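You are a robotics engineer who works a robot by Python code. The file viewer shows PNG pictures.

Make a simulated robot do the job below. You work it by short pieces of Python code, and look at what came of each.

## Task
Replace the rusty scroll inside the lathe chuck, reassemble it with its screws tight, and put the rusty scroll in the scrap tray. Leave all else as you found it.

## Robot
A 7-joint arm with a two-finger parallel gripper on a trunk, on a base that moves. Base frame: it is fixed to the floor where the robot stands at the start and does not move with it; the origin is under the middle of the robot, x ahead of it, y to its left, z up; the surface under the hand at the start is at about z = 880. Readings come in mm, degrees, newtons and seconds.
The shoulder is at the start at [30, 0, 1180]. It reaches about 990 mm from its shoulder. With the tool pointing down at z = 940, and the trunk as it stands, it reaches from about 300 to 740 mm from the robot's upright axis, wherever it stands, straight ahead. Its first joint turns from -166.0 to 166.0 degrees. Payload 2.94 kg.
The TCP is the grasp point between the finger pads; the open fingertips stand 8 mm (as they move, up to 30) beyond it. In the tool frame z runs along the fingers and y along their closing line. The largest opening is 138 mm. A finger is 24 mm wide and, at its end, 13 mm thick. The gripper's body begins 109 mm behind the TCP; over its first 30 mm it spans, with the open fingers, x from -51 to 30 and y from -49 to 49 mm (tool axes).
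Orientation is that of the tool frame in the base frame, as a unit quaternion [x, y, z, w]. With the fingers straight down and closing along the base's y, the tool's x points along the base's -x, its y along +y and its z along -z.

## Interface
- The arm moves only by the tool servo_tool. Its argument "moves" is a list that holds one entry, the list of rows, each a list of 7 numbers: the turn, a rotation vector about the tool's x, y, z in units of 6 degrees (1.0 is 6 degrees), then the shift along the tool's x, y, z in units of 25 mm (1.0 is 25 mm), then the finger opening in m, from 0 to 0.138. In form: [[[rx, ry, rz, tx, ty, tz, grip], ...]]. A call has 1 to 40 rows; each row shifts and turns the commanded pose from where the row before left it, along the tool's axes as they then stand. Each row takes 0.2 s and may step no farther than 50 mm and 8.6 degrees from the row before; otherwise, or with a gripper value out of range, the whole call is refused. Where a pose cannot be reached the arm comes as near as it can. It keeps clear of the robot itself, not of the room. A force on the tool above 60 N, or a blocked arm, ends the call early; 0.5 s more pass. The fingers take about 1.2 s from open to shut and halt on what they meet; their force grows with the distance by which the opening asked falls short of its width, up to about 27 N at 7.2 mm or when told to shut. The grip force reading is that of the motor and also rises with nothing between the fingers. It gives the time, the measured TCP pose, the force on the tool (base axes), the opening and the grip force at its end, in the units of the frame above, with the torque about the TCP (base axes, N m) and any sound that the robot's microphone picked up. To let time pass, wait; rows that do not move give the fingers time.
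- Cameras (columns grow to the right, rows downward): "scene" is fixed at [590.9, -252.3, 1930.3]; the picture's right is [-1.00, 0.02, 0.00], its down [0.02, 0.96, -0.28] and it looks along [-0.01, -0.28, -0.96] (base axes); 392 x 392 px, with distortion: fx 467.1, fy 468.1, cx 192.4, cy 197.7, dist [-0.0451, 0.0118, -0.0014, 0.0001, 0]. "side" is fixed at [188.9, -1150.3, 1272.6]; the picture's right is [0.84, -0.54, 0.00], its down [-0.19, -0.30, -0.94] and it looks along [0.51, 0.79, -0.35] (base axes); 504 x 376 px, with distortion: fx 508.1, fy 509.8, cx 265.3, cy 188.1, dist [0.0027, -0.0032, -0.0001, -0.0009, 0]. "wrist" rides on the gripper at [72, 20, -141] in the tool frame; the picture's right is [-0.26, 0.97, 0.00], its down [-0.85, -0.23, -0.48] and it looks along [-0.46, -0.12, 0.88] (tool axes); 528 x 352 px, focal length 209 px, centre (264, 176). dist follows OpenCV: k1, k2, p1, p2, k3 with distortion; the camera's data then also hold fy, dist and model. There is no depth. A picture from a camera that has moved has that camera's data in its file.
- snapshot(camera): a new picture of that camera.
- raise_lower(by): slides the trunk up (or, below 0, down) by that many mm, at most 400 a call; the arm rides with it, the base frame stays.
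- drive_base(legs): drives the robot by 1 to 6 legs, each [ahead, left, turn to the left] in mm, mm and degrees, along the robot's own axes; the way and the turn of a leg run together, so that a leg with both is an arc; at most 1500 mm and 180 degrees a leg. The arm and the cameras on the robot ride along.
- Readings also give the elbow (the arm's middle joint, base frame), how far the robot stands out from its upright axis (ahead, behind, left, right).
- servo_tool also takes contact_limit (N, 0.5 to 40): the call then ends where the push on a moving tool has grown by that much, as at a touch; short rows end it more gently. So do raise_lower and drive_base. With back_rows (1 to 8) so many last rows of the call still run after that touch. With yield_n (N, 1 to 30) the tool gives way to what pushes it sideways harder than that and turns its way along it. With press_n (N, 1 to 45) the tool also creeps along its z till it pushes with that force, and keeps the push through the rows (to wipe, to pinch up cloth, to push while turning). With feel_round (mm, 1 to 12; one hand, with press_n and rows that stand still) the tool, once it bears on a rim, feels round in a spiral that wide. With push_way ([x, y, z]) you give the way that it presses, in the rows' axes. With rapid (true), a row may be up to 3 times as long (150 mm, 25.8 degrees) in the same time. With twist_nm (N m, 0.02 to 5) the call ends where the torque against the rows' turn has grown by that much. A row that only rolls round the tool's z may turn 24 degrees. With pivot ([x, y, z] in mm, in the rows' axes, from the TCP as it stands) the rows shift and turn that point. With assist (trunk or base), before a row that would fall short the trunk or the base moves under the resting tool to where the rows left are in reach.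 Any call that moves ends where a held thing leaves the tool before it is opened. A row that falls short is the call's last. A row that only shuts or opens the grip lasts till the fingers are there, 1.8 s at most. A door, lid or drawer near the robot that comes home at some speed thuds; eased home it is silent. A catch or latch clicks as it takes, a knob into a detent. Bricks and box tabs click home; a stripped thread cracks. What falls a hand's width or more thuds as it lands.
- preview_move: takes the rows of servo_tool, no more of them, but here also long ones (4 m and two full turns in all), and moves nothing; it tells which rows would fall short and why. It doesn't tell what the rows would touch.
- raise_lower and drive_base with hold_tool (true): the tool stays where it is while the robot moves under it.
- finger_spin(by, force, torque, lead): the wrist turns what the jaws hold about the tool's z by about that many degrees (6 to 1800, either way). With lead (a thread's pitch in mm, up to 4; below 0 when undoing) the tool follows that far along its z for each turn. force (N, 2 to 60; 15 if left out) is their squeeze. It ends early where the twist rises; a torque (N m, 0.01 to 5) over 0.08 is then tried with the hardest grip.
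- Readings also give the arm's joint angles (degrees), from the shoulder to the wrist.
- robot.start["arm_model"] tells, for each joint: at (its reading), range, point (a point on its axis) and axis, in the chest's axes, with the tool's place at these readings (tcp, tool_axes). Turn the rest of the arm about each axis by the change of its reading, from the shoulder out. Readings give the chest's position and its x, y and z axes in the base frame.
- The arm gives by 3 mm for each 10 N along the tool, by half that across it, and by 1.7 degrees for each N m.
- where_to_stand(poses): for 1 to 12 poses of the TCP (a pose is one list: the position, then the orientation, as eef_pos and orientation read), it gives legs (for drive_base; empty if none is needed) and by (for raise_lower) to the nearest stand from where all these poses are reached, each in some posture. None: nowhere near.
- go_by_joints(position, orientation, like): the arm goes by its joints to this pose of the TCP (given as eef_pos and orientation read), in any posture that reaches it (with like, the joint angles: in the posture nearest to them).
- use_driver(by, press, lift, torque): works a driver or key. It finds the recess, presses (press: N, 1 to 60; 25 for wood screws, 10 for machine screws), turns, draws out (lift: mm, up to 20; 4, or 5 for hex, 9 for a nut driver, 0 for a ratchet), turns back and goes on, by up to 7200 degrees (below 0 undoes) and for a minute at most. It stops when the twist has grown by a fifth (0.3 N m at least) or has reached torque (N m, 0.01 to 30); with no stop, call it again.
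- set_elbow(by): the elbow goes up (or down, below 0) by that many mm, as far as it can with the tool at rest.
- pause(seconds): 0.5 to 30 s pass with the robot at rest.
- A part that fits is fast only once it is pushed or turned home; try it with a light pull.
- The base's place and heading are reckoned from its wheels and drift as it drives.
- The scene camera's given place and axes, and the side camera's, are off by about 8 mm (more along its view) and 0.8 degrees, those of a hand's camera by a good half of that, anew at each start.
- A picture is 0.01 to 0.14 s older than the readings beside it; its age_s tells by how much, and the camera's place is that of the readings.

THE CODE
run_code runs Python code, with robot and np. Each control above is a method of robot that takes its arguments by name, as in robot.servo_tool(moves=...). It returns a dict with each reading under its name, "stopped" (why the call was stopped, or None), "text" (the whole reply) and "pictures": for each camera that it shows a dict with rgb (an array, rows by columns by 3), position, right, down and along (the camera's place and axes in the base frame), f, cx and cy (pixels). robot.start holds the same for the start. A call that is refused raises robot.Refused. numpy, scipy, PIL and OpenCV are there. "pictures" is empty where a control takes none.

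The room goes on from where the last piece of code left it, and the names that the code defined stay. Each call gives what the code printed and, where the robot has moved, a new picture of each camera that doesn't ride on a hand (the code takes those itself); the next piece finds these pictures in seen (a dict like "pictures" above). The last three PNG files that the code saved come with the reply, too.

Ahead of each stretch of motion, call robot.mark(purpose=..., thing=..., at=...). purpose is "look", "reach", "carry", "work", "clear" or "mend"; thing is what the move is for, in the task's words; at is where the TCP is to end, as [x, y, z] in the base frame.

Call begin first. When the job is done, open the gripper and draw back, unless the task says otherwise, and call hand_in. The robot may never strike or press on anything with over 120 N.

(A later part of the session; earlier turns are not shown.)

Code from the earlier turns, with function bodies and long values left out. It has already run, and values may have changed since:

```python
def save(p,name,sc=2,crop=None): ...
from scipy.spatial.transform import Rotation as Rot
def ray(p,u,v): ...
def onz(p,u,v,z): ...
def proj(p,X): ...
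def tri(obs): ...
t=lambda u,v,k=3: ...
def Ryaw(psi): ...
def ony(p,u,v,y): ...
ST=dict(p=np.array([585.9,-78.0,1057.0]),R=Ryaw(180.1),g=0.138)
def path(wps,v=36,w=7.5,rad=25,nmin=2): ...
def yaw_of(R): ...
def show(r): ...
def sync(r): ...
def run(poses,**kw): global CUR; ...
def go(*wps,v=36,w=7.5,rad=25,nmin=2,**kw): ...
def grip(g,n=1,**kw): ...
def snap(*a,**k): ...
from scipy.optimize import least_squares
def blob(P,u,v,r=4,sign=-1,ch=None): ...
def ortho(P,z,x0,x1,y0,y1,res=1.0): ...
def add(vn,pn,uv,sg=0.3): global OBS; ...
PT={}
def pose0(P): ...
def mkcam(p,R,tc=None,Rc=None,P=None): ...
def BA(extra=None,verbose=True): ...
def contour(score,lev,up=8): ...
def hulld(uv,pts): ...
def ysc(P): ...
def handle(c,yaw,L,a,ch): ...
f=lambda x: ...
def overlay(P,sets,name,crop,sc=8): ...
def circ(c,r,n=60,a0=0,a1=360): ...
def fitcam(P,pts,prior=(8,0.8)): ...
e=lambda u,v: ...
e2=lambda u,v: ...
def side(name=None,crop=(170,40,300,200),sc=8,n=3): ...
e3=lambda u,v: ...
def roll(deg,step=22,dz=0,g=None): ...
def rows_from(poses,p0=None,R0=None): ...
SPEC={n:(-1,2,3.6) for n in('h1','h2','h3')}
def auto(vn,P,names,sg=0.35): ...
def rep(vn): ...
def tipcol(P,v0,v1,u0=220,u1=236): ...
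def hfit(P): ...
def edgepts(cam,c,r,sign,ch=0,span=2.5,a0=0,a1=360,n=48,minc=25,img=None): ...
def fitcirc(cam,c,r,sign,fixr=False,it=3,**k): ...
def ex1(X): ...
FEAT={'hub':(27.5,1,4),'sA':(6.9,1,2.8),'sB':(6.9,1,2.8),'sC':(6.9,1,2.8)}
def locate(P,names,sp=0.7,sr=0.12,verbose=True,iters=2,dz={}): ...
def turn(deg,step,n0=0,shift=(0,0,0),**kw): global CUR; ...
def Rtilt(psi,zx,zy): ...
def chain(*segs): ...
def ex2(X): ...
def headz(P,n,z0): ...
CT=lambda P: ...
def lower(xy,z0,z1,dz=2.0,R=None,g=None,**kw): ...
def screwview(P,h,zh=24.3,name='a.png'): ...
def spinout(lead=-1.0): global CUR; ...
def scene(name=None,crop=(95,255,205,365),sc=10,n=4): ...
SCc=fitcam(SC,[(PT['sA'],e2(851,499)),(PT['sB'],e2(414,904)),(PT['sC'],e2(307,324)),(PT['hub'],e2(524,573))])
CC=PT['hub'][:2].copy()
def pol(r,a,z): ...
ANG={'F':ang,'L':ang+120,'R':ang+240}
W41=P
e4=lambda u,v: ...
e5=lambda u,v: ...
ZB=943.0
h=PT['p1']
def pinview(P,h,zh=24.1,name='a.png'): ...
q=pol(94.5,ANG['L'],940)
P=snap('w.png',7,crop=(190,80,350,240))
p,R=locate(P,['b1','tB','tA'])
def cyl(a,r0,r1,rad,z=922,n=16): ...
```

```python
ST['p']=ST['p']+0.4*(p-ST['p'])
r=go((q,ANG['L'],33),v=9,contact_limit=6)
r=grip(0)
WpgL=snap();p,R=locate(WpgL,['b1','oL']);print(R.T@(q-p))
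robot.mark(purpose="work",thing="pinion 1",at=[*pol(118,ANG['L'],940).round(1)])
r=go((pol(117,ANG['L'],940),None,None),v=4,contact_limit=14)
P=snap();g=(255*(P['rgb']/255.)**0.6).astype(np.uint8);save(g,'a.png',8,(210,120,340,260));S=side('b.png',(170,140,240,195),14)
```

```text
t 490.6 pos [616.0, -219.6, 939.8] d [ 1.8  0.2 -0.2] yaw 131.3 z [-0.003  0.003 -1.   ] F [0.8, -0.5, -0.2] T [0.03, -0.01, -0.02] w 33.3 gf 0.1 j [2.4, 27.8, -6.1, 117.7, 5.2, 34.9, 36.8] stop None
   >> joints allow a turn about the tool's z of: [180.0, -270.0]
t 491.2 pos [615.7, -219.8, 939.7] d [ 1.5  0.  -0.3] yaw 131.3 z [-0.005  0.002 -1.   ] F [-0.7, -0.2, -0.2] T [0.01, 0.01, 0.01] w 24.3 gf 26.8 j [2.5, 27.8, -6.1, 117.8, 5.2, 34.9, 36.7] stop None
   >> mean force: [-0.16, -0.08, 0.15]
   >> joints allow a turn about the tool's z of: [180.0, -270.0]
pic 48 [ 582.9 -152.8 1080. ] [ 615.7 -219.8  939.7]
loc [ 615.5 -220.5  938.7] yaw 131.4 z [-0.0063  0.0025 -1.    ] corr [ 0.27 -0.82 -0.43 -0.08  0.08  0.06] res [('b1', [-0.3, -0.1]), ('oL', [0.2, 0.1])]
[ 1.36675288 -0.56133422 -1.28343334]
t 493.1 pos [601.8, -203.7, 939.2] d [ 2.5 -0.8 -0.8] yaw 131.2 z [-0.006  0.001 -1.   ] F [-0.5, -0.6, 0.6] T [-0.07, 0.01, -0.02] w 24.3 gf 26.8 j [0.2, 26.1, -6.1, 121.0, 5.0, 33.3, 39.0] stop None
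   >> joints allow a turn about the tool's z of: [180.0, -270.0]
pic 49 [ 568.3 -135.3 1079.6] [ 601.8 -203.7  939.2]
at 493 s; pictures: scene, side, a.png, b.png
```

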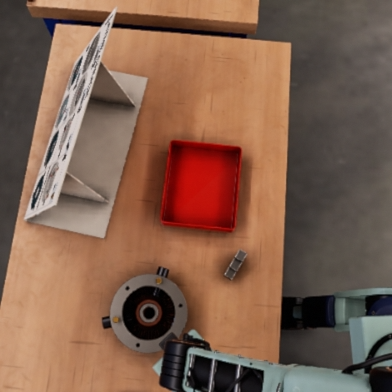

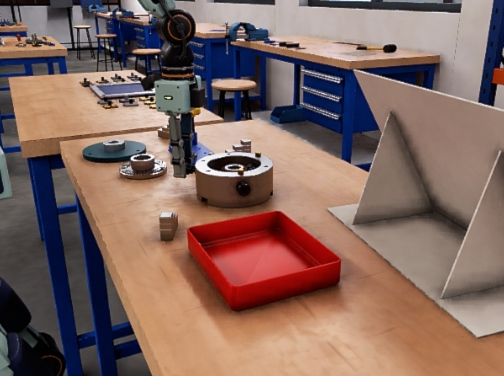

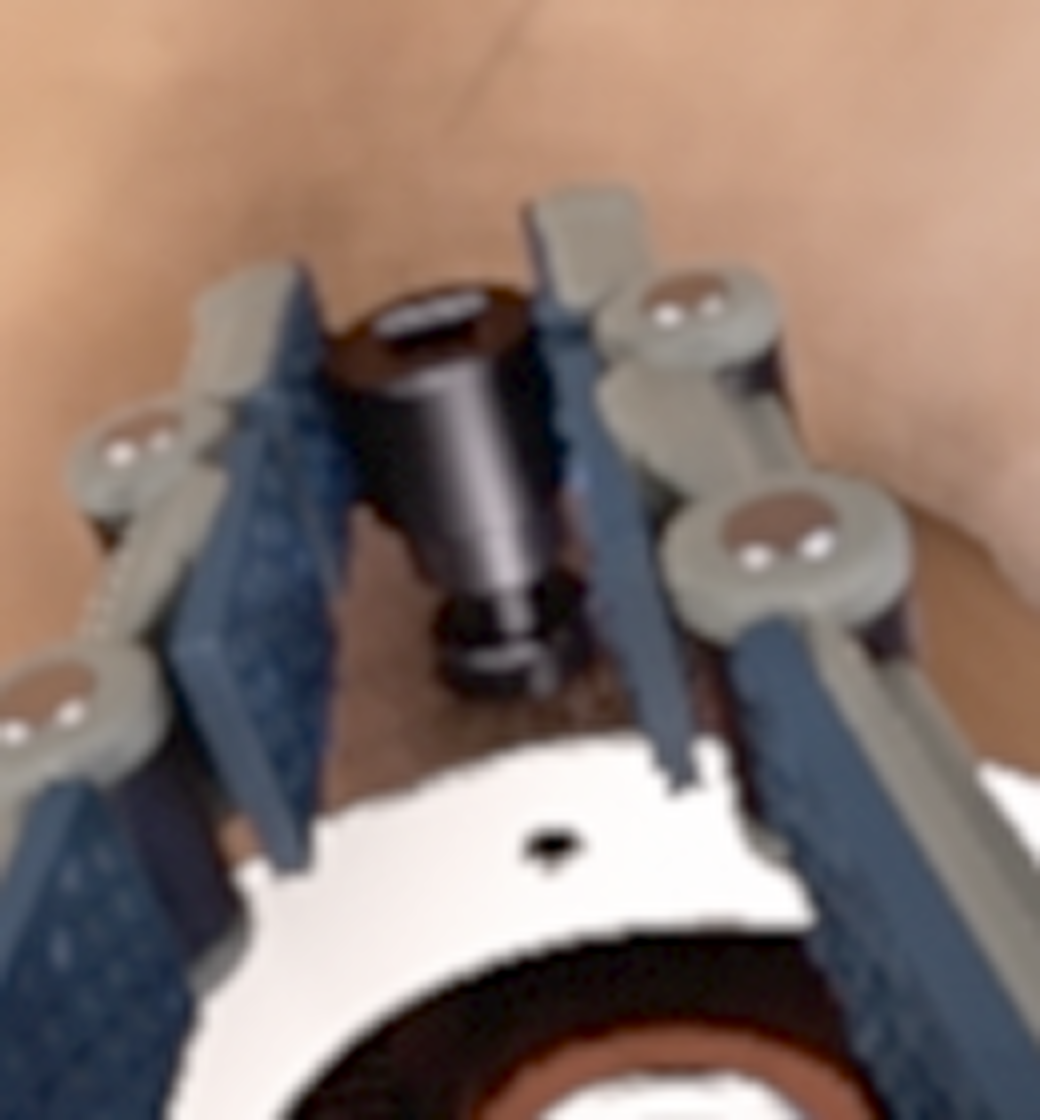

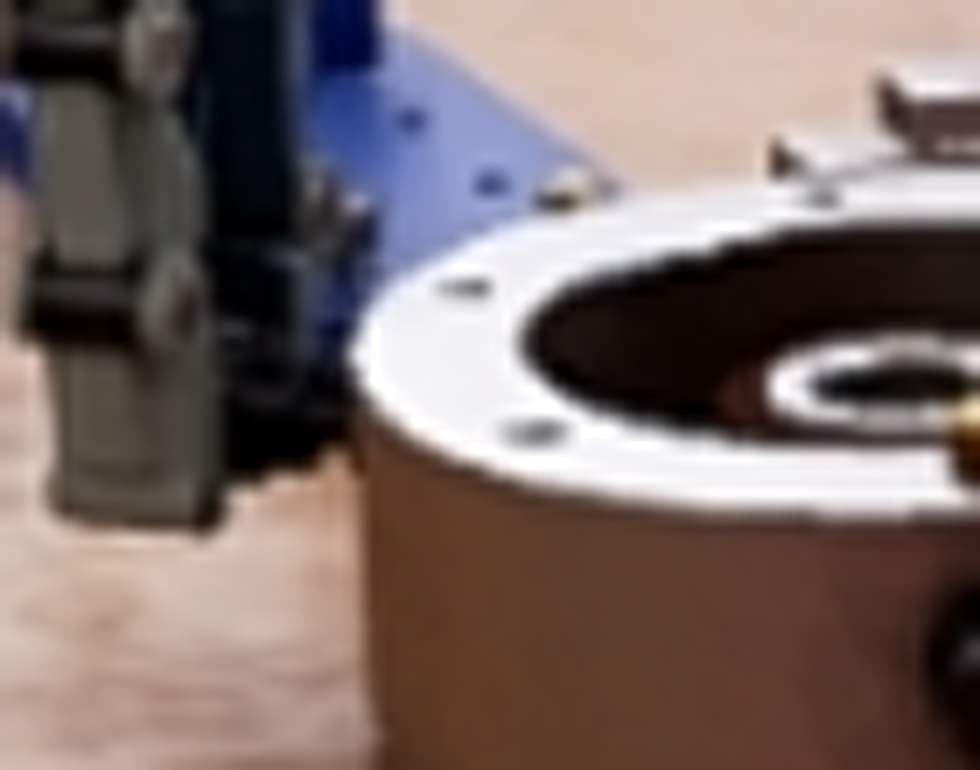

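```python
W49=P;p,R=locate(W49,['b1','oL']);print('r of hand',np.hypot(*(p[:2]-CC)))
print('gear tip r',[round(float(np.hypot(*(onz(W41['cam'],*e4(*uv),931)[:2]-CC))),1) for uv in((585,499),(547,497))],[round(float(np.hypot(*(onz(SCc,*e2(*uv),931)[:2]-CC))),1) for uv in((600,412),(662,714))])
robot.mark(purpose="clear",thing="pinion 1",at=[*pol(117,ANG['L'],990).round(1)])
r=grip(33)
P=snap();g=(255*(P['rgb']/255.)**0.6).astype(np.uint8);save(g,'a.png',8,(210,120,340,260));S=side('b.png',(170,140,240,195),14)
```

```text
loc [ 601.1 -203.5  938.6] yaw 131.3 z [-5.9e-03  7.0e-04 -1.0e+00] corr [ 0.17 -0.47 -0.12 -0.07  0.08  0.07] res [('b1', [-0.2, -0.1]), ('oL', [0.2, 0.2])]
r of hand 115.38706915983046
gear tip r [38.0, 40.5] [36.5, 37.5]
t 493.6 pos [601.7, -203.6, 939.2] d [ 2.4 -0.7 -0.8] yaw 131.3 z [-0.006  0.001 -1.   ] F [0.8, -0.3, -0.5] T [0.02, 0.03, 0.0] w 32.5 gf 0.1 j [0.2, 26.1, -6.1, 121.0, 5.0, 33.3, 38.9] stop None
   >> mean force: [0.08, -0.08, -0.36]
   >> joints allow a turn about the tool's z of: [180.0, -270.0]
pic 50 [ 568.2 -135.2 1079.6] [ 601.7 -203.6  939.2]
at 494 s; pictures: scene, side, a.png, b.png
```

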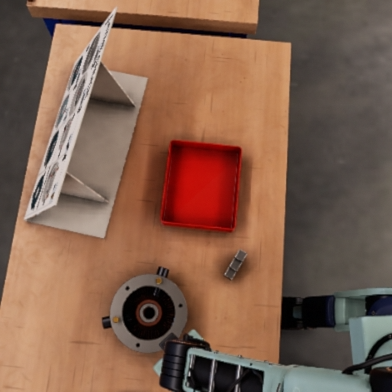

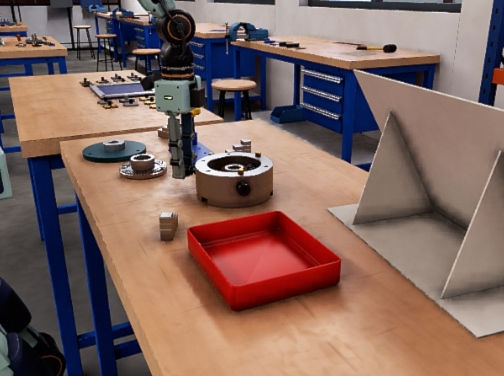

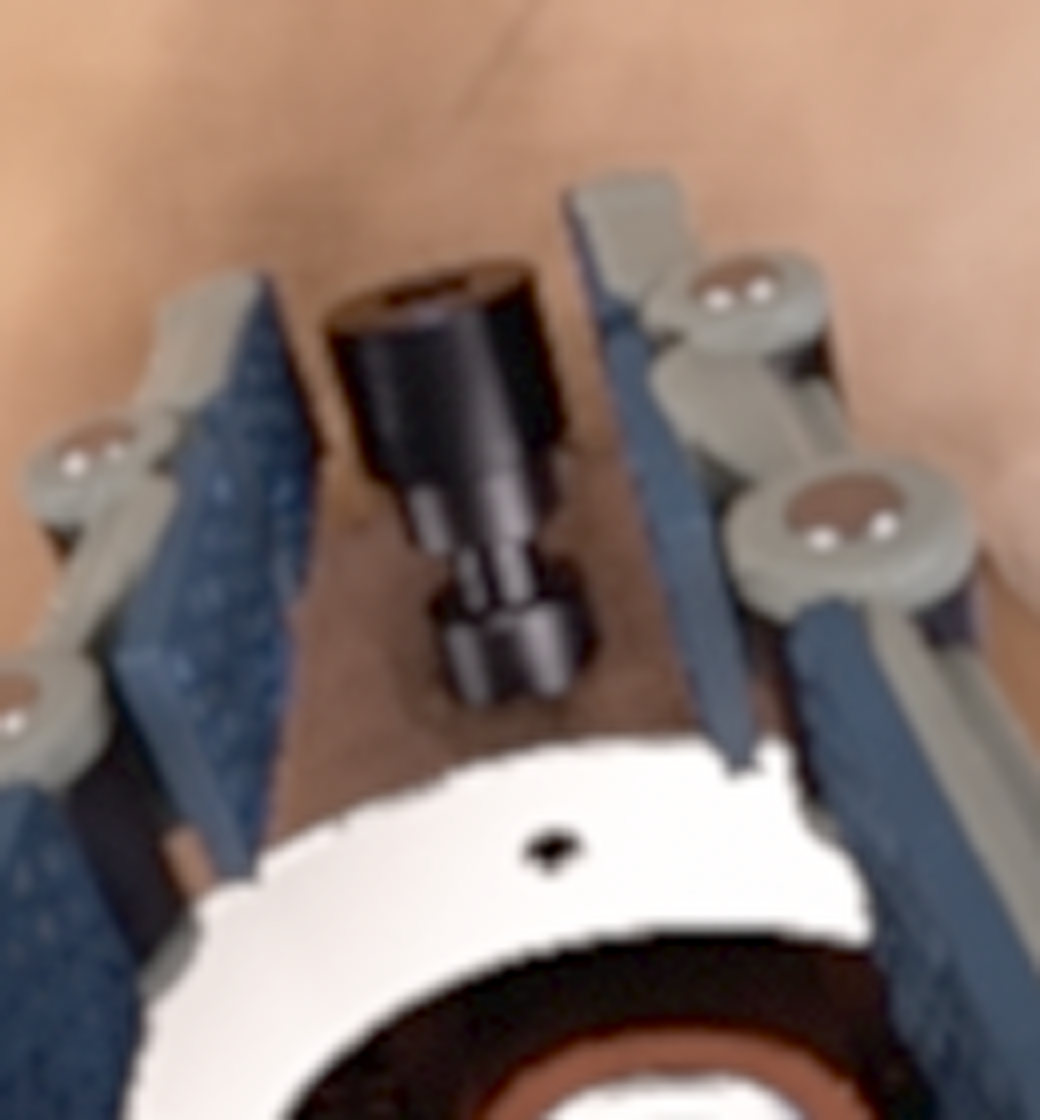

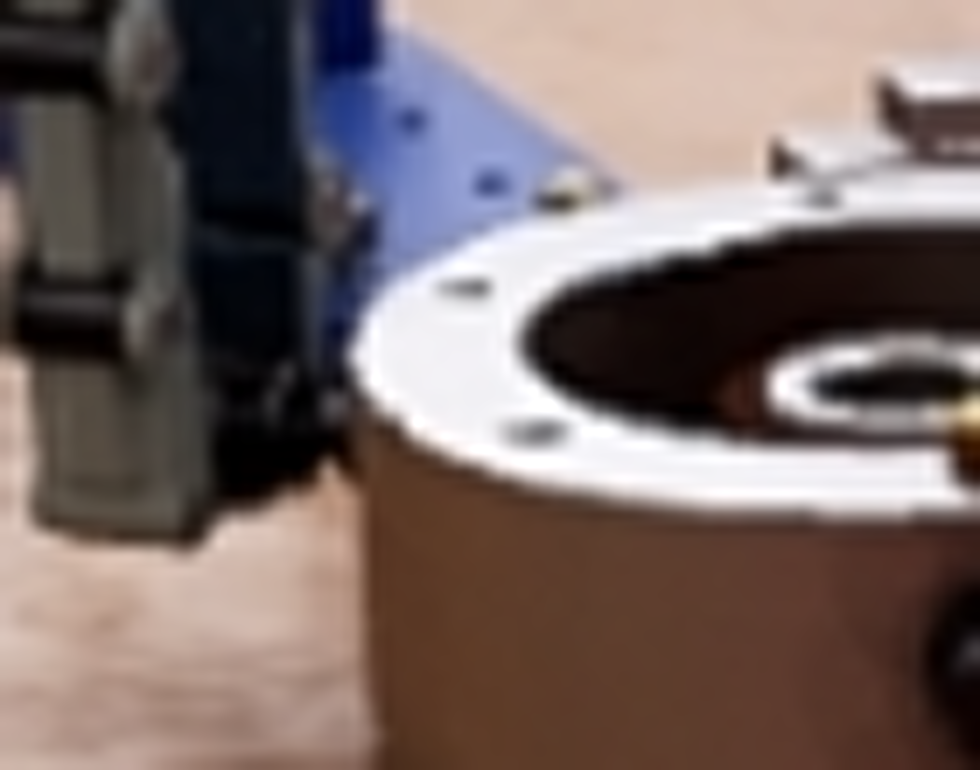

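```python
W50=P
q=PT['nF'];YF=ANG['F']+180
ST['p']=ST['p']+0.7*(p-ST['p'])
robot.mark(purpose="reach",thing="pinion pin 2",at=[*q[:2].round(1),975])
r=go(([*ST['p'][:2],1002],None,None),([*q[:2],1008],YF-6,22),([*q[:2],992],YF,22),v=24,rad=12)
P=snap('w.png',3);W51=P
FEAT['boss']=(19.3,1,3,2);PT['boss']=np.r_[CC,934]
p,R=locate(P,['boss','p2','b1','oL']);print(R.T@(q-p))
g=(255*(P['rgb']/255.)**0.55).astype(np.uint8);save(g,'a.png',7,(190,20,380,190))
S=side('b.png',(170,140,240,195),14);Ssag0=S
```

```text
t 496.7 pos [741.2, -277.7, 994.1] d [-1.5 -0.2  2.1] yaw 191.4 z [ 0.004 -0.002 -1.   ] F [0.0, -0.1, 0.8] T [-0.03, -0.01, -0.01] w 22.3 gf 0.0 j [15.0, 38.6, 4.9, 86.4, -3.8, 55.0, -20.3] stop None
   >> joints allow a turn about the tool's z of: [230.0, -180.0]
pic 51 [ 667.1 -272.3 1134.3] [ 741.2 -277.7  994.1]
loc [ 743.  -277.7  993.2] yaw 191.4 z [ 0.0026 -0.0023 -1.    ] corr [ 1.47  0.09 -0.55 -0.04 -0.03 -0.05] res [('boss', [-0.2, -0.3]), ('p2', [-0.3, -1.0]), ('b1', [0.6, 1.3]), ('oL', [0.1, 0.3])]
[ 0.32018233  0.3692143  40.92857979]
at 497 s; pictures: scene, side, w.png, a.png, b.png
```

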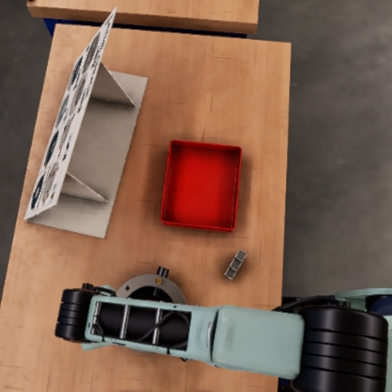

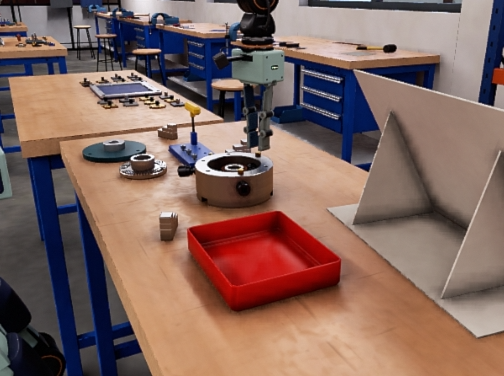

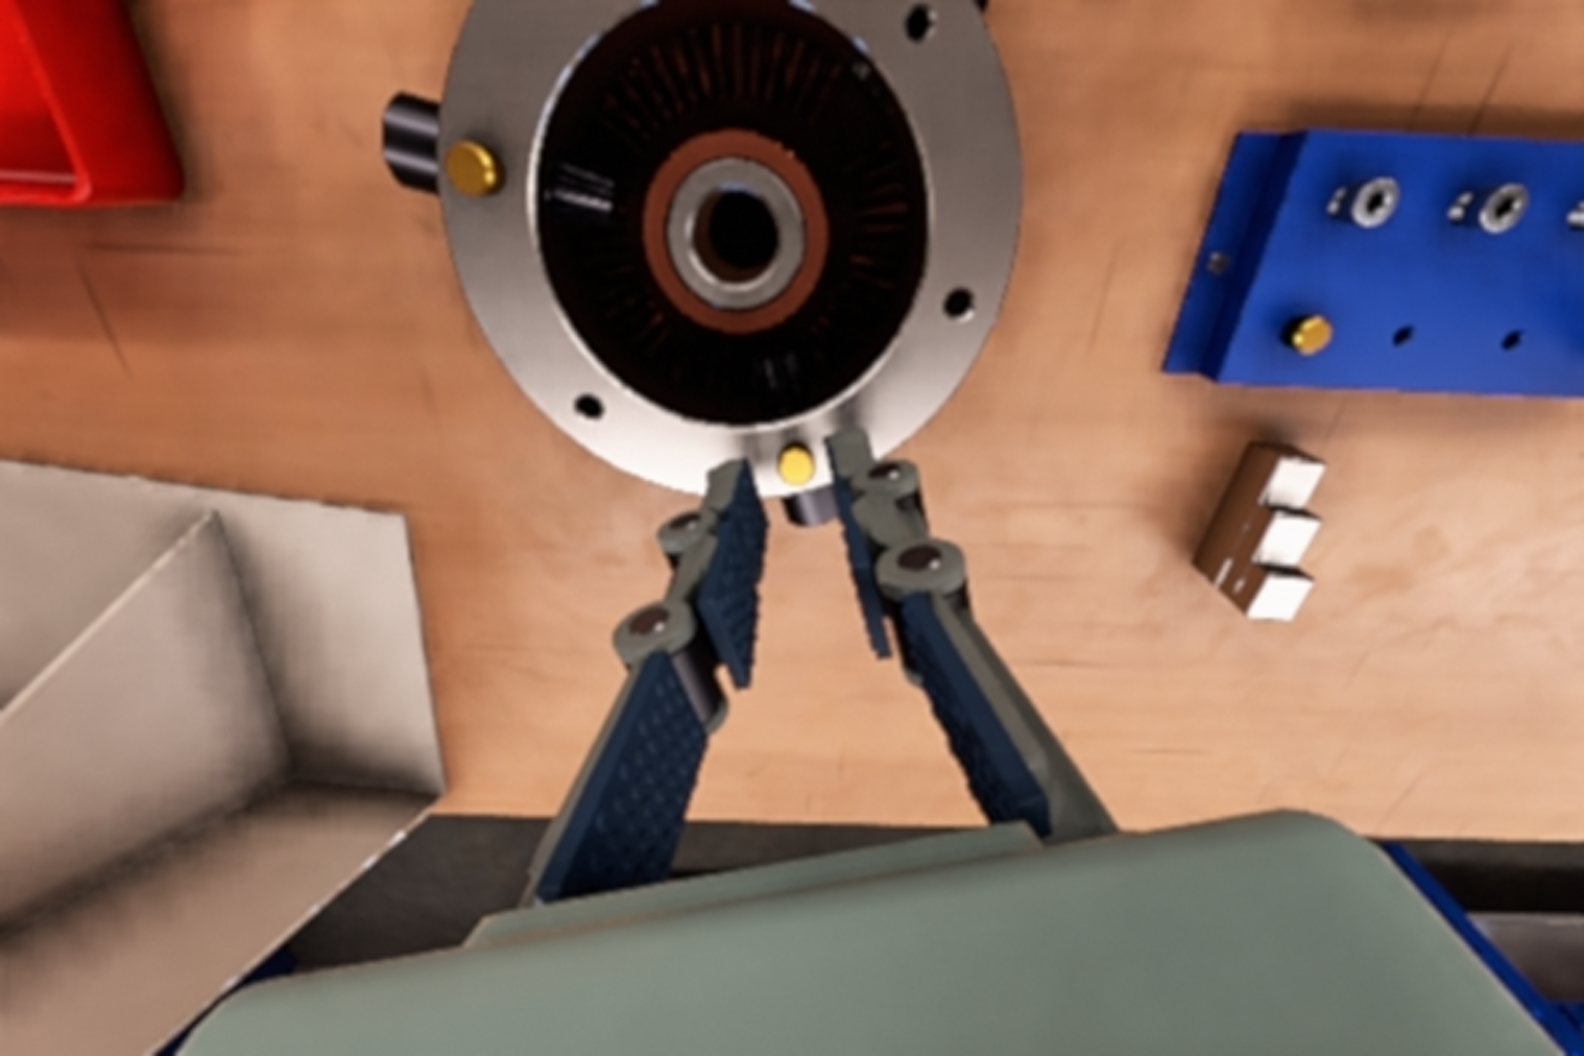

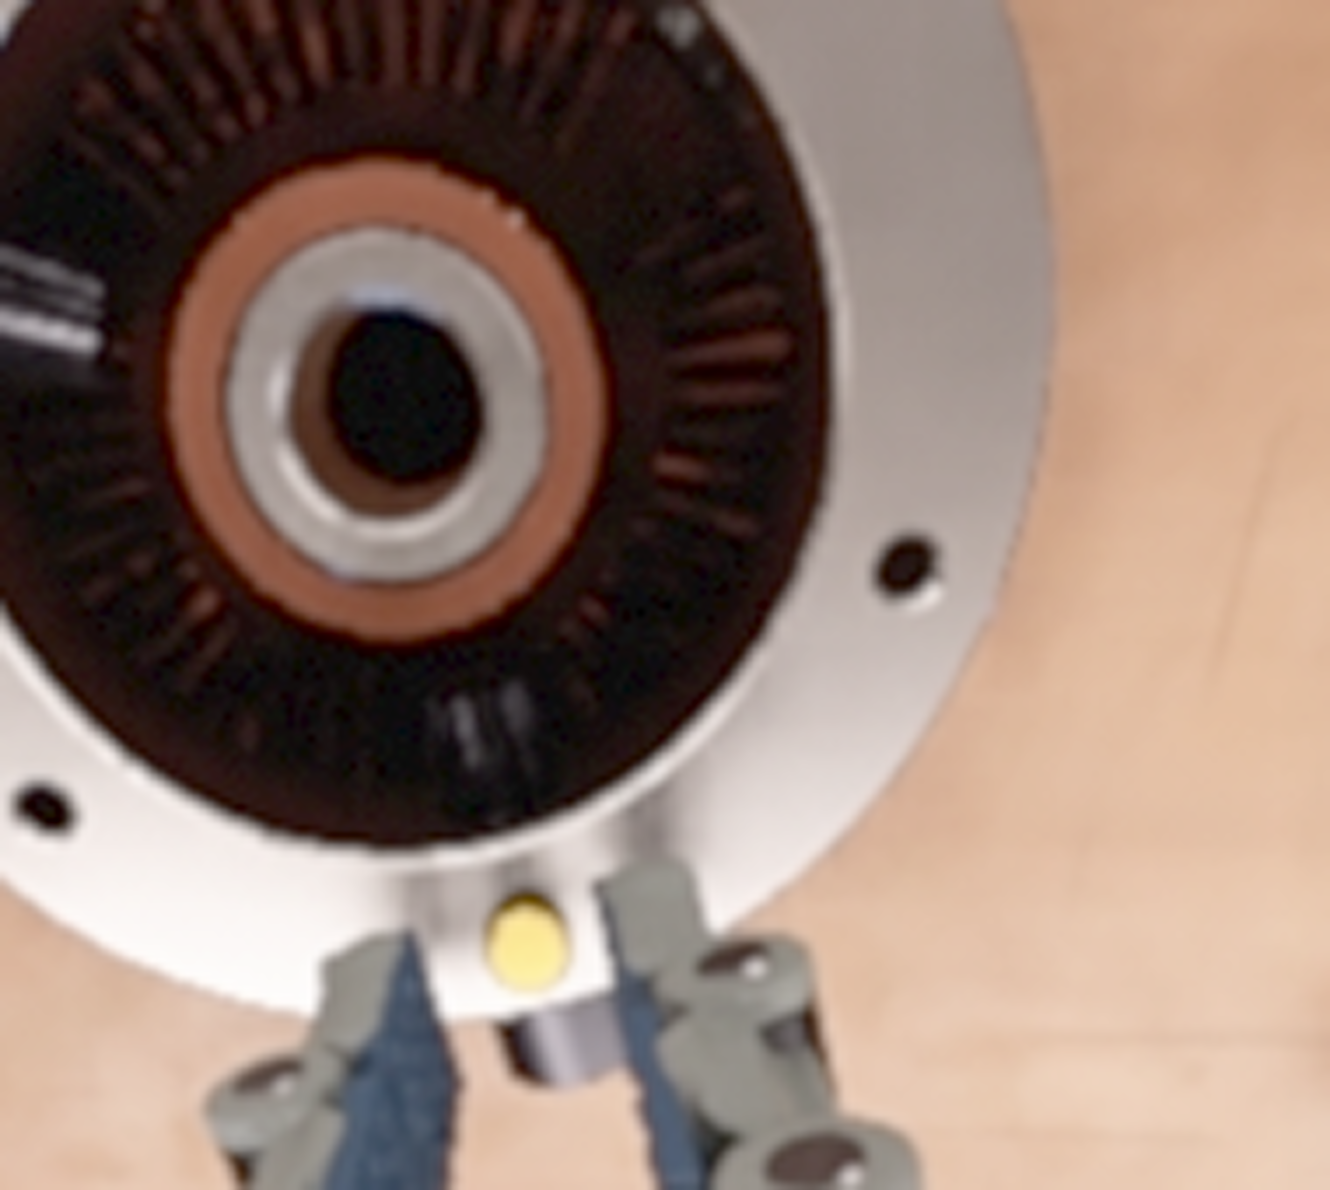

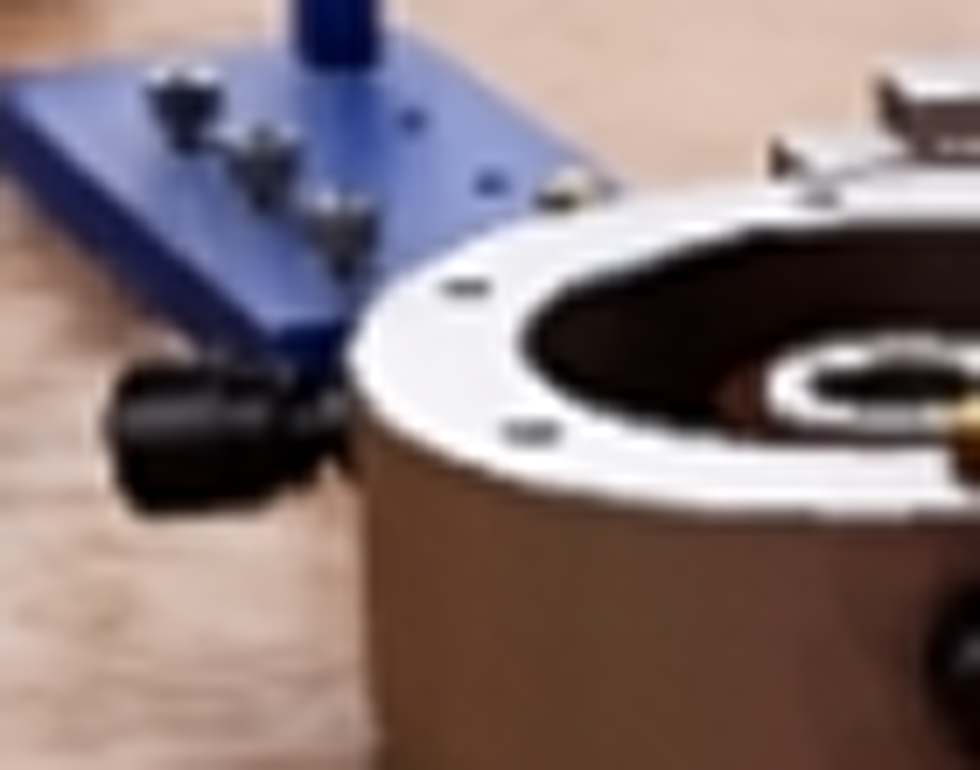

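```python
cam=W51['cam'];e6=lambda u,v:(190+u/7-.5,20+v/7-.5)
rr=lambda X:(round(float(np.hypot(*(X[:2]-CC))),1),round(float(np.degrees(np.arctan2(*(X[:2]-CC)[::-1]))%360),1))
for z in(918,922,926,930):print(z,'L',rr(onz(cam,*e6(672,35),z)),rr(onz(cam,*e6(700,82),z)),'R',rr(onz(cam,*e6(100,340),z)),rr(onz(cam,*e6(102,292),z)),'F',rr(onz(cam,*e6(462,690),z)))
print(fitcirc(cam,[*CC,ZB],55,-1,span=3),fitcirc(cam,[*CC,934],27,1,span=3))
g=(255*np.clip(W51['rgb']/255.*2.5,0,1)**0.6).astype(np.uint8);save(g,'a.png',8,(170,0,330,150))
```

```text
918 L (53.8, 134.8) (53.0, 128.4) R (39.4, 254.9) (39.9, 246.7) F (39.2, 8.2)
922 L (53.2, 134.7) (52.4, 128.4) R (38.5, 254.5) (39.0, 246.3) F (38.3, 8.7)
926 L (52.6, 134.6) (51.8, 128.3) R (37.5, 254.0) (38.0, 245.8) F (37.5, 9.2)
930 L (52.0, 134.5) (51.2, 128.3) R (36.5, 253.6) (37.1, 245.3) F (36.6, 9.8)
(array([ 676.99256047, -290.73250413,  943.        ]), np.float64(54.375460996766094), np.float64(0.0952112910084324), 41) (array([ 677.20246141, -290.71948919,  934.        ]), np.float64(26.908192659910146), np.float64(0.0913150111192671), 48)
at 497 s; pictures: a.png
```

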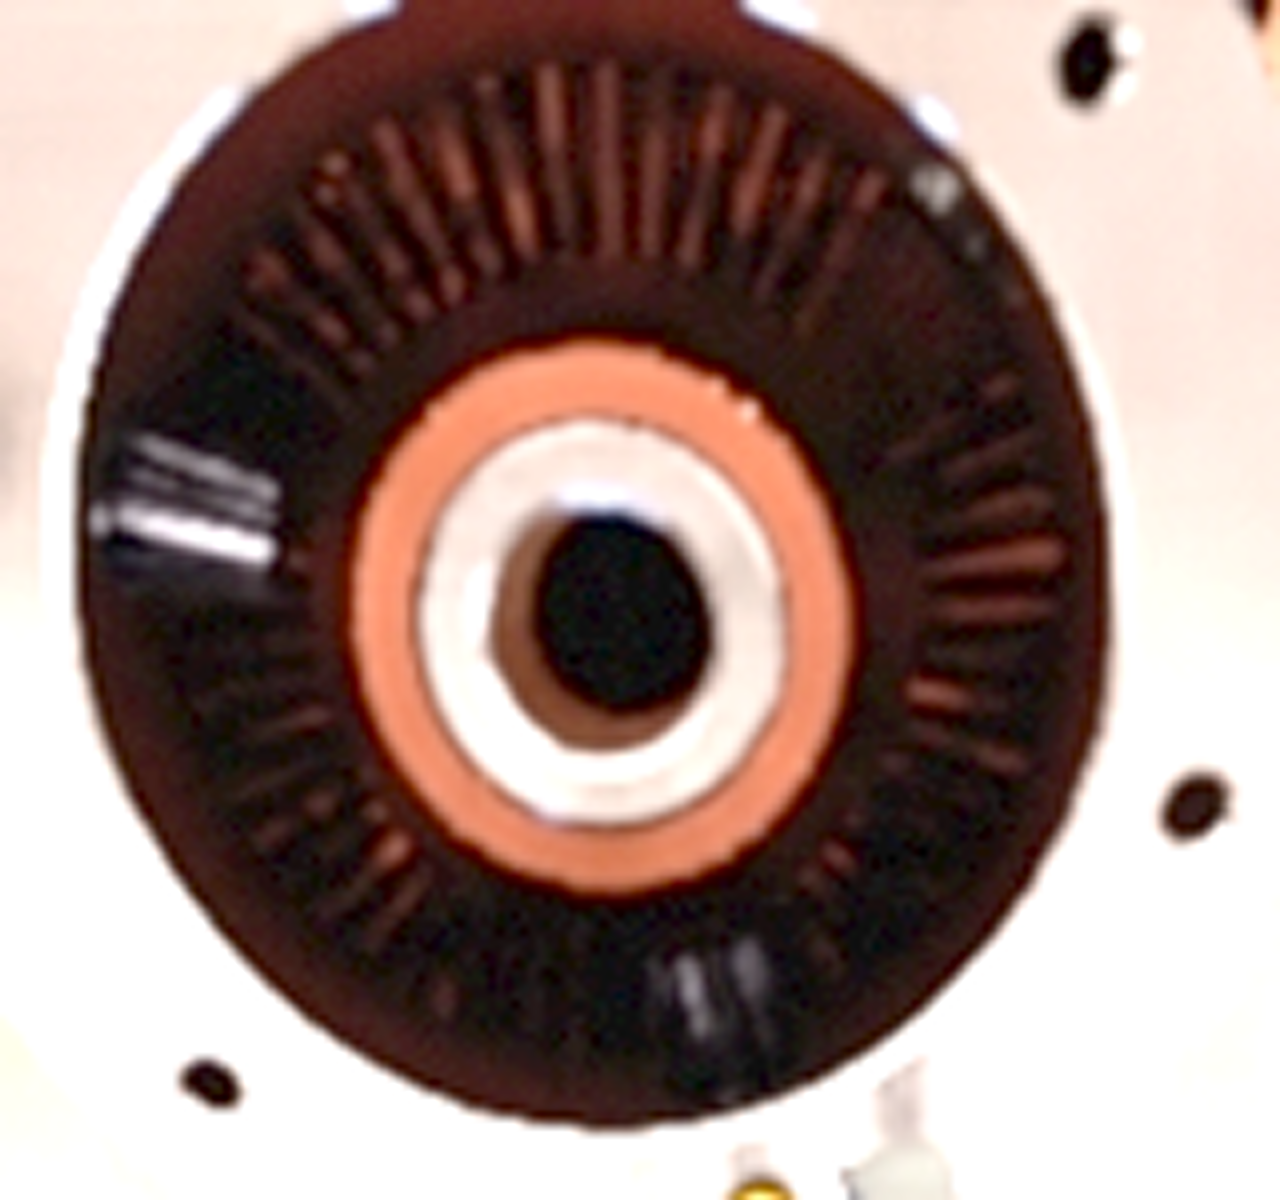

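```python
ST['p']=ST['p']+0.6*(p-ST['p'])
r=go(([*q[:2],975.3],YF,20),v=6)
r=grip(0)
P=snap();p,R=locate(P,['boss','p2','p3','oL']);print(R.T@(q-p));WpinF=P
h=PT['p2']
robot.mark(purpose="carry",thing="pinion pin 2",at=[*h[:2].round(1),929])
r=run(chain(lambda:path([([*q[:2],1000],None,None)],v=10),lambda:path([([*q[:2],1015],195,None),([730,-90,1005],245,None),([*h[:2],985],255,None),([*h[:2],951],255,None)],v=26,rad=12)))
P=snap('b.png',3);p,R=locate(P,['p3','b1']);print('hole in tool',R.T@(h-p))
pinview(P,h);S=side('c.png',(170,140,240,195),14)
print(np.abs(S['rgb'][164:180,175:196].astype(int)-Ssag0['rgb'][164:180,175:196]).mean(2).max())
```

```text
t 498.2 pos [743.2, -276.6, 975.9] d [0.5 0.9 0.6] yaw 191.4 z [ 0.002 -0.002 -1.   ] F [0.3, 0.4, 0.5] T [0.02, 0.0, 0.03] w 20.5 gf 0.0 j [14.8, 40.2, 4.8, 86.8, -3.9, 53.1, -20.2] stop None
   >> joints allow a turn about the tool's z of: [230.0, -190.0]
t 498.9 pos [743.2, -276.8, 974.8] d [ 0.5  0.7 -0.5] yaw 191.4 z [ 0.002 -0.002 -1.   ] F [0.2, -0.5, 0.0] T [0.02, -0.01, 0.01] w 11.7 gf 26.6 j [14.8, 40.3, 4.8, 86.8, -3.9, 53.0, -20.2] stop None
   >> mean force: [0.28, 0.13, -0.08]
   >> joints allow a turn about the tool's z of: [230.0, -190.0]
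pic 52 [ 668.8 -272.1 1116.5] [ 743.2 -276.8  974.8]
loc [ 742.6 -276.8  975.5] yaw 191.3 z [ 5.0e-04 -5.6e-03 -1.0e+00] corr [-0.78  0.39  0.27 -0.25  0.05 -0.06] res [('boss', [-0.0, 1.4]), ('p2', [-0.3, 0.0]), ('oL', [0.3, -0.9])]
[-0.03867102 -0.54609028 23.17650308]
t 502.7 pos [729.0, -48.7, 952.0] d [-0.4 -0.1  1. ] yaw 255.1 z [ 0.002  0.001 -1.   ] F [0.5, 0.0, -0.6] T [0.0, -0.03, -0.04] w 11.7 gf 26.3 j [1.3, 42.1, 19.5, 90.7, -16.9, 50.1, -50.6] stop None
   >> joints allow a turn about the tool's z of: [270.0, -150.0]
pic 53 [ 692.2 -113.8 1091.2] [729.  -48.7 952. ]
loc [729.4 -48.9 944.6] yaw 255.0 z [-1.0e-04  1.2e-03 -1.0e+00] corr [-0.09  0.07 -6.58 -0.    0.01 -0.14] res [('p3', [-1.5, -0.4]), ('b1', [0.6, 0.2])]
hole in tool [-0.15773438  0.08443062 49.67532947]
43.333333333333336
at 503 s; pictures: scene, side, b.png, a.png, c.png
```

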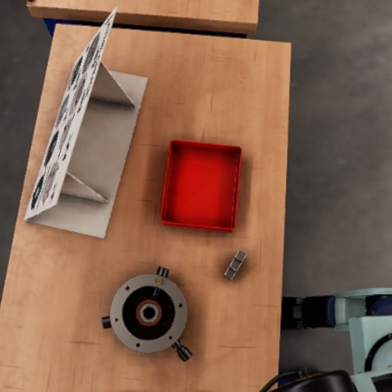

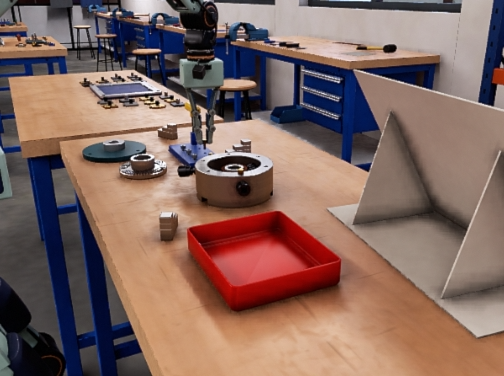

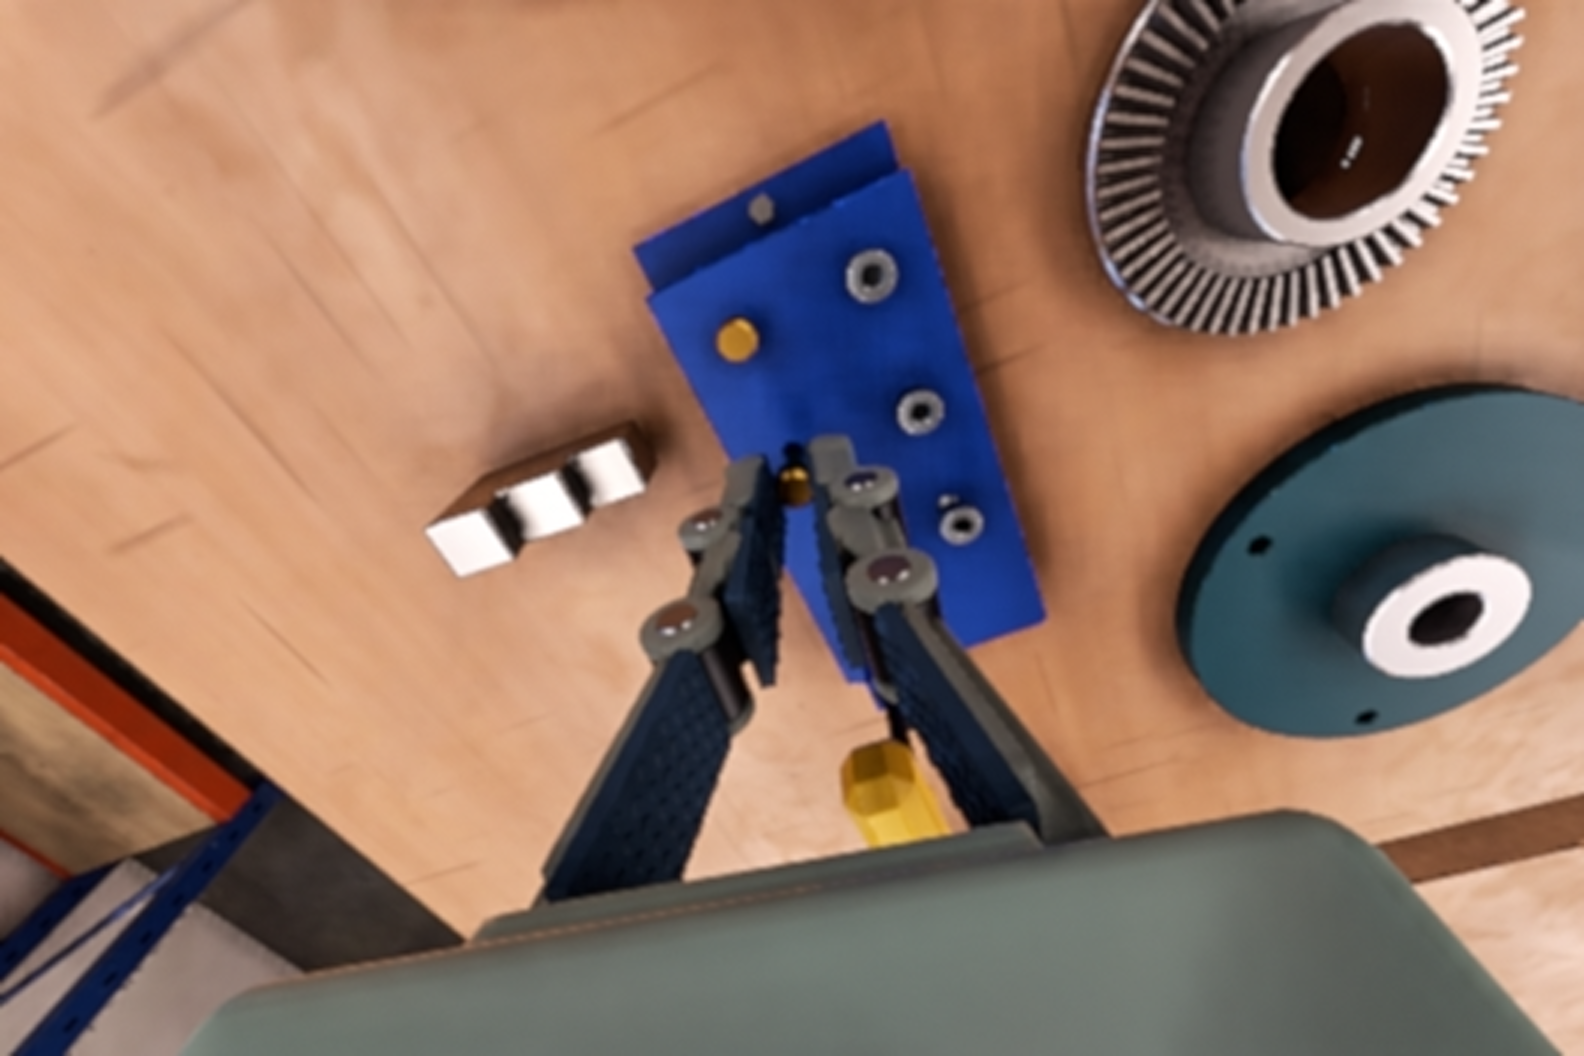

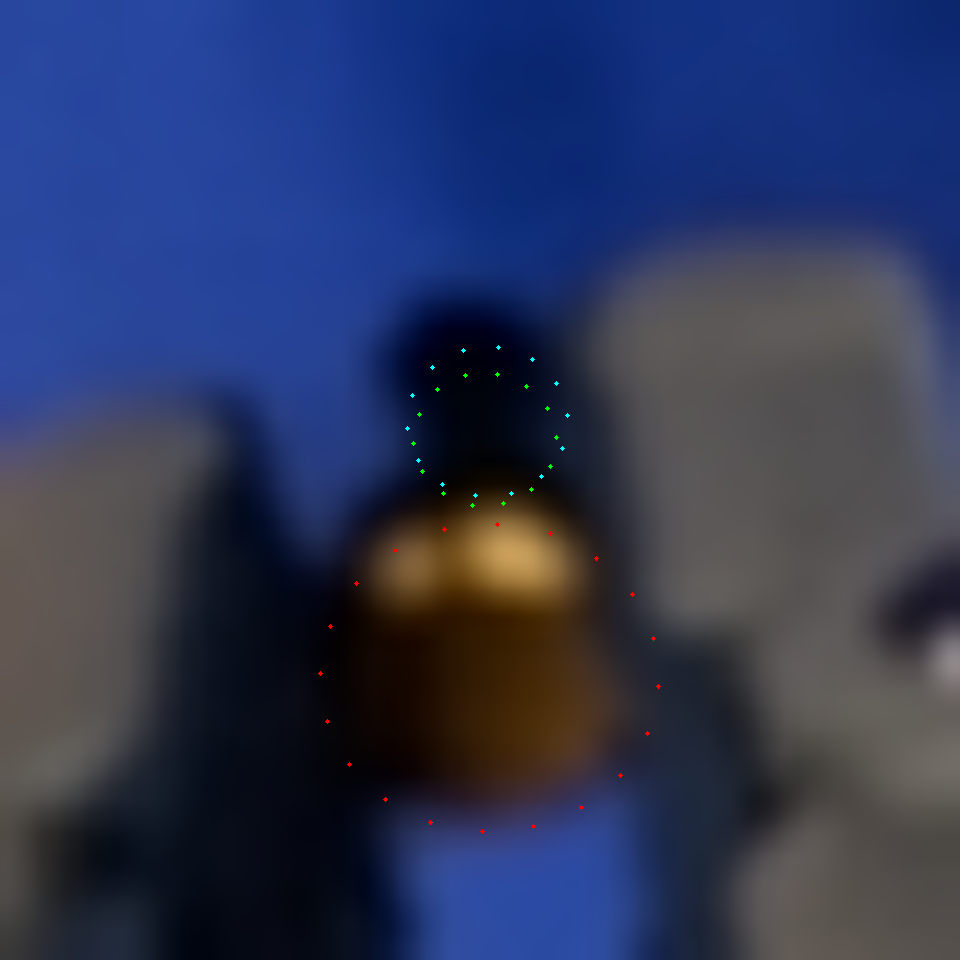

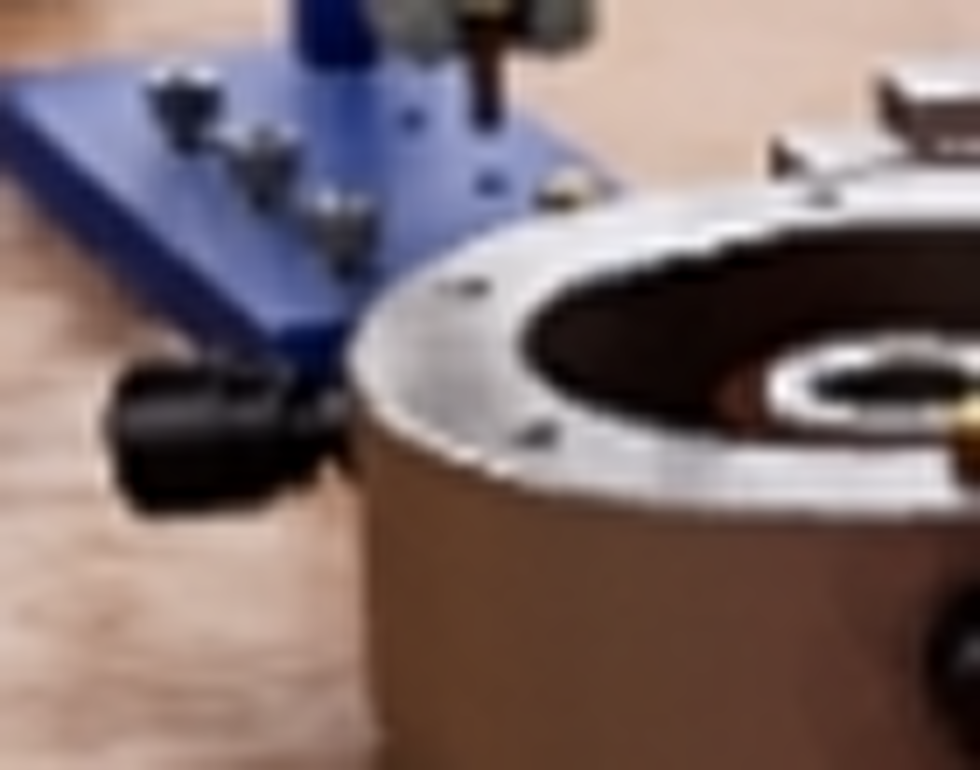

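```python
def locate(P,names,sp=0.7,sr=0.12,verbose=True,iters=2,dz={},man={},gate=2.5):
    p0,R0=pose0(P);p,R=p0,R0
    for _ in range(iters):
        cam=mkcam(p,R,P=P);ob=[(n,PT[n],np.array(uv)) for n,uv in man.items()]
        for n in names:
            X=PT[n]+[0,0,dz.get(n,0)];uv=proj(cam,X)[0]
            try:
                if n in FEAT:
                    c,rr_,e_,k=fitcirc(cam,X,FEAT[n][0],FEAT[n][1],span=FEAT[n][2],ch=FEAT[n][3] if len(FEAT[n])>3 else 0);b=proj(cam,c)[0]
                else:
                    sg_,ch,rr_=SPEC[n];d=(X-cam['position'])@cam['along'];b=np.array(blob(P,*uv,r=int(np.ceil(rr_*209.3/d*1.15+1)),sign=sg_,ch=ch))
                if np.linalg.norm(b-uv)<gate: ob.append((n,X,b))
            except Exception as ex: pass
        if not ob: break
        mk=lambda x:(p0+x[:3],Rot.from_rotvec(np.radians(x[3:])).as_matrix()@R0)
        rs=lambda x:np.array([proj(mkcam(*mk(x)),X)[0]-uv for n,X,uv in ob])
        so=least_squares(lambda x:np.r_[rs(x).ravel()/.35,x[:3]/sp,x[3:]/sr],np.zeros(6),loss='soft_l1',f_scale=1.5);p,R=mk(so.x)
    P['pose']=(p,R);P['cam']=mkcam(p,R,P=P);P['ob']=ob
    if verbose:print('loc',p.round(1),'yaw %.1f'%yaw_of(R),'z',R[:,2].round(4),*(('corr',so.x.round(2),'res',[(o[0],a.round(1).tolist()) for o,a in zip(ob,rs(so.x))]) if ob else ('NO MARKS',)))
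    return p,R
p,R=locate(P,['b1'],man={'p2':(245+464/24-.5,135+362/24-.5)});print('hole in tool',R.T@(h-p))
ST['p']=ST['p']+0.5*(p-ST['p'])
r=lower(h[:2],948,923,dz=2.3,contact_limit=3)
P=snap('w.png',8,crop=(210,95,320,195));p,R=locate(P,['b1']);print('hole in tool',R.T@(h-p))
```

```text
loc [728.7 -48.4 951.2] yaw 255.1 z [-3.0e-04  1.5e-03 -1.0e+00] corr [-0.82  0.48  0.04  0.01  0.02 -0.02] res [('p2', [0.1, 0.0]), ('b1', [0.1, -0.0])]
hole in tool [ 0.06998611 -0.74276784 56.29640936]
t 504.4 pos [729.7, -47.2, 942.0] d [ 0.3  1.4 19. ] yaw 255.0 z [ 0.  0. -1.] F [0.1, 1.0, 0.8] T [0.0, 0.01, -0.01] w 11.7 gf 27.3 j [1.1, 43.1, 19.2, 90.8, -17.2, 49.0, -50.5] stop stopped in row 6: the force on the tool changed by as much as was asked; the commanded pose now lies on the row's line, as far along as the tool got
   >> joints allow a turn about the tool's z of: [270.0, -150.0]
   >> stopped in row 6: the force on the tool changed by as much as was asked; the commanded pose now lies on the row's line, as far along as the tool got
pic 54 [ 693.1 -114.3 1082. ] [729.7 -47.2 942. ]
loc [729.1 -48.6 941.5] yaw 255.1 z [-1.2e-03  7.0e-04 -1.0e+00] corr [-1.2  -0.12 -0.04 -0.    0.02 -0.03] res [('b1', [0.1, -0.1])]
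hole in tool [-3.49461641e-02 -3.50323772e-01  4.65858835e+01]
at 504 s; pictures: scene, side, w.png
```

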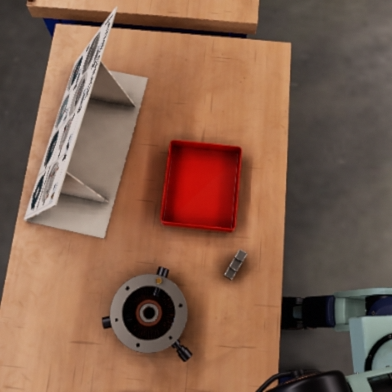

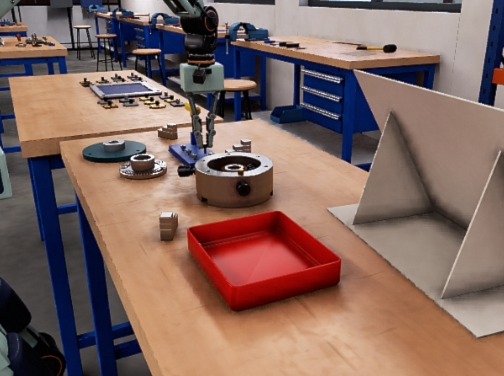

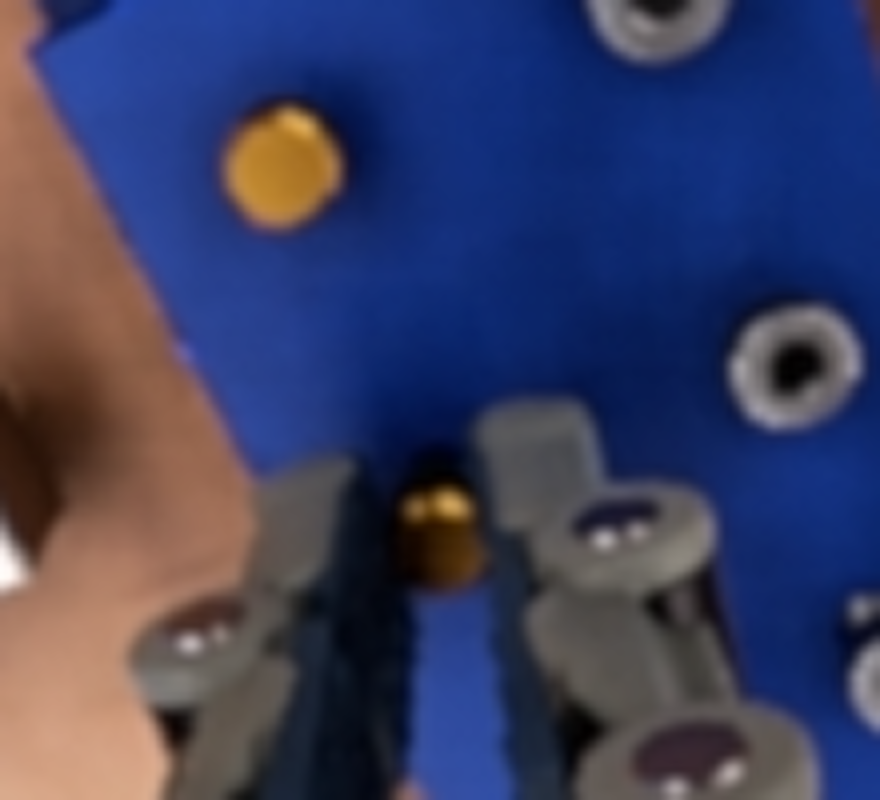

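```python
ST['p'],ST['R']=np.array([*h[:2],941.6]),Ryaw(255)
xy=h[:2]+(ST['R']@np.array([-0.85,-0.25,0]))[:2]
ps=[(np.r_[xy,942.0],ST['R'],0.0)]*2+[(np.r_[xy,z],ST['R'],0.0) for z in np.arange(940,923,-2.0)]
r=run(ps,contact_limit=3)
P=snap('w.png',8,crop=(210,95,320,195));p,R=locate(P,['b1']);print('hole in tool',R.T@(h-p))
```

```text
t 507.2 pos [730.7, -47.4, 927.0] d [0.9 0.5 3. ] yaw 255.0 z [ 0.  0. -1.] F [0.7, 0.4, 1.4] T [-0.01, -0.01, 0.0] w 11.7 gf 26.8 j [0.7, 44.5, 18.7, 90.7, -17.6, 47.7, -50.1] stop stopped in row 11: the force on the tool changed by as much as was asked; the commanded pose now lies on the row's line, as far along as the tool got
   >> joints allow a turn about the tool's z of: [270.0, -150.0]
   >> stopped in row 11: the force on the tool changed by as much as was asked; the commanded pose now lies on the row's line, as far along as the tool got
pic 55 [ 692.5 -112.8 1068. ] [730.7 -47.4 927. ]
loc [729.7 -48.2 927. ] yaw 255.1 z [-3.e-04  1.e-04 -1.e+00] corr [-0.78 -0.28 -0.03 -0.01  0.01 -0.02] res [('b1', [0.1, -0.1])]
hole in tool [ 0.54855544  0.24517381 32.08926302]
at 507 s; pictures: scene, side, w.png
```

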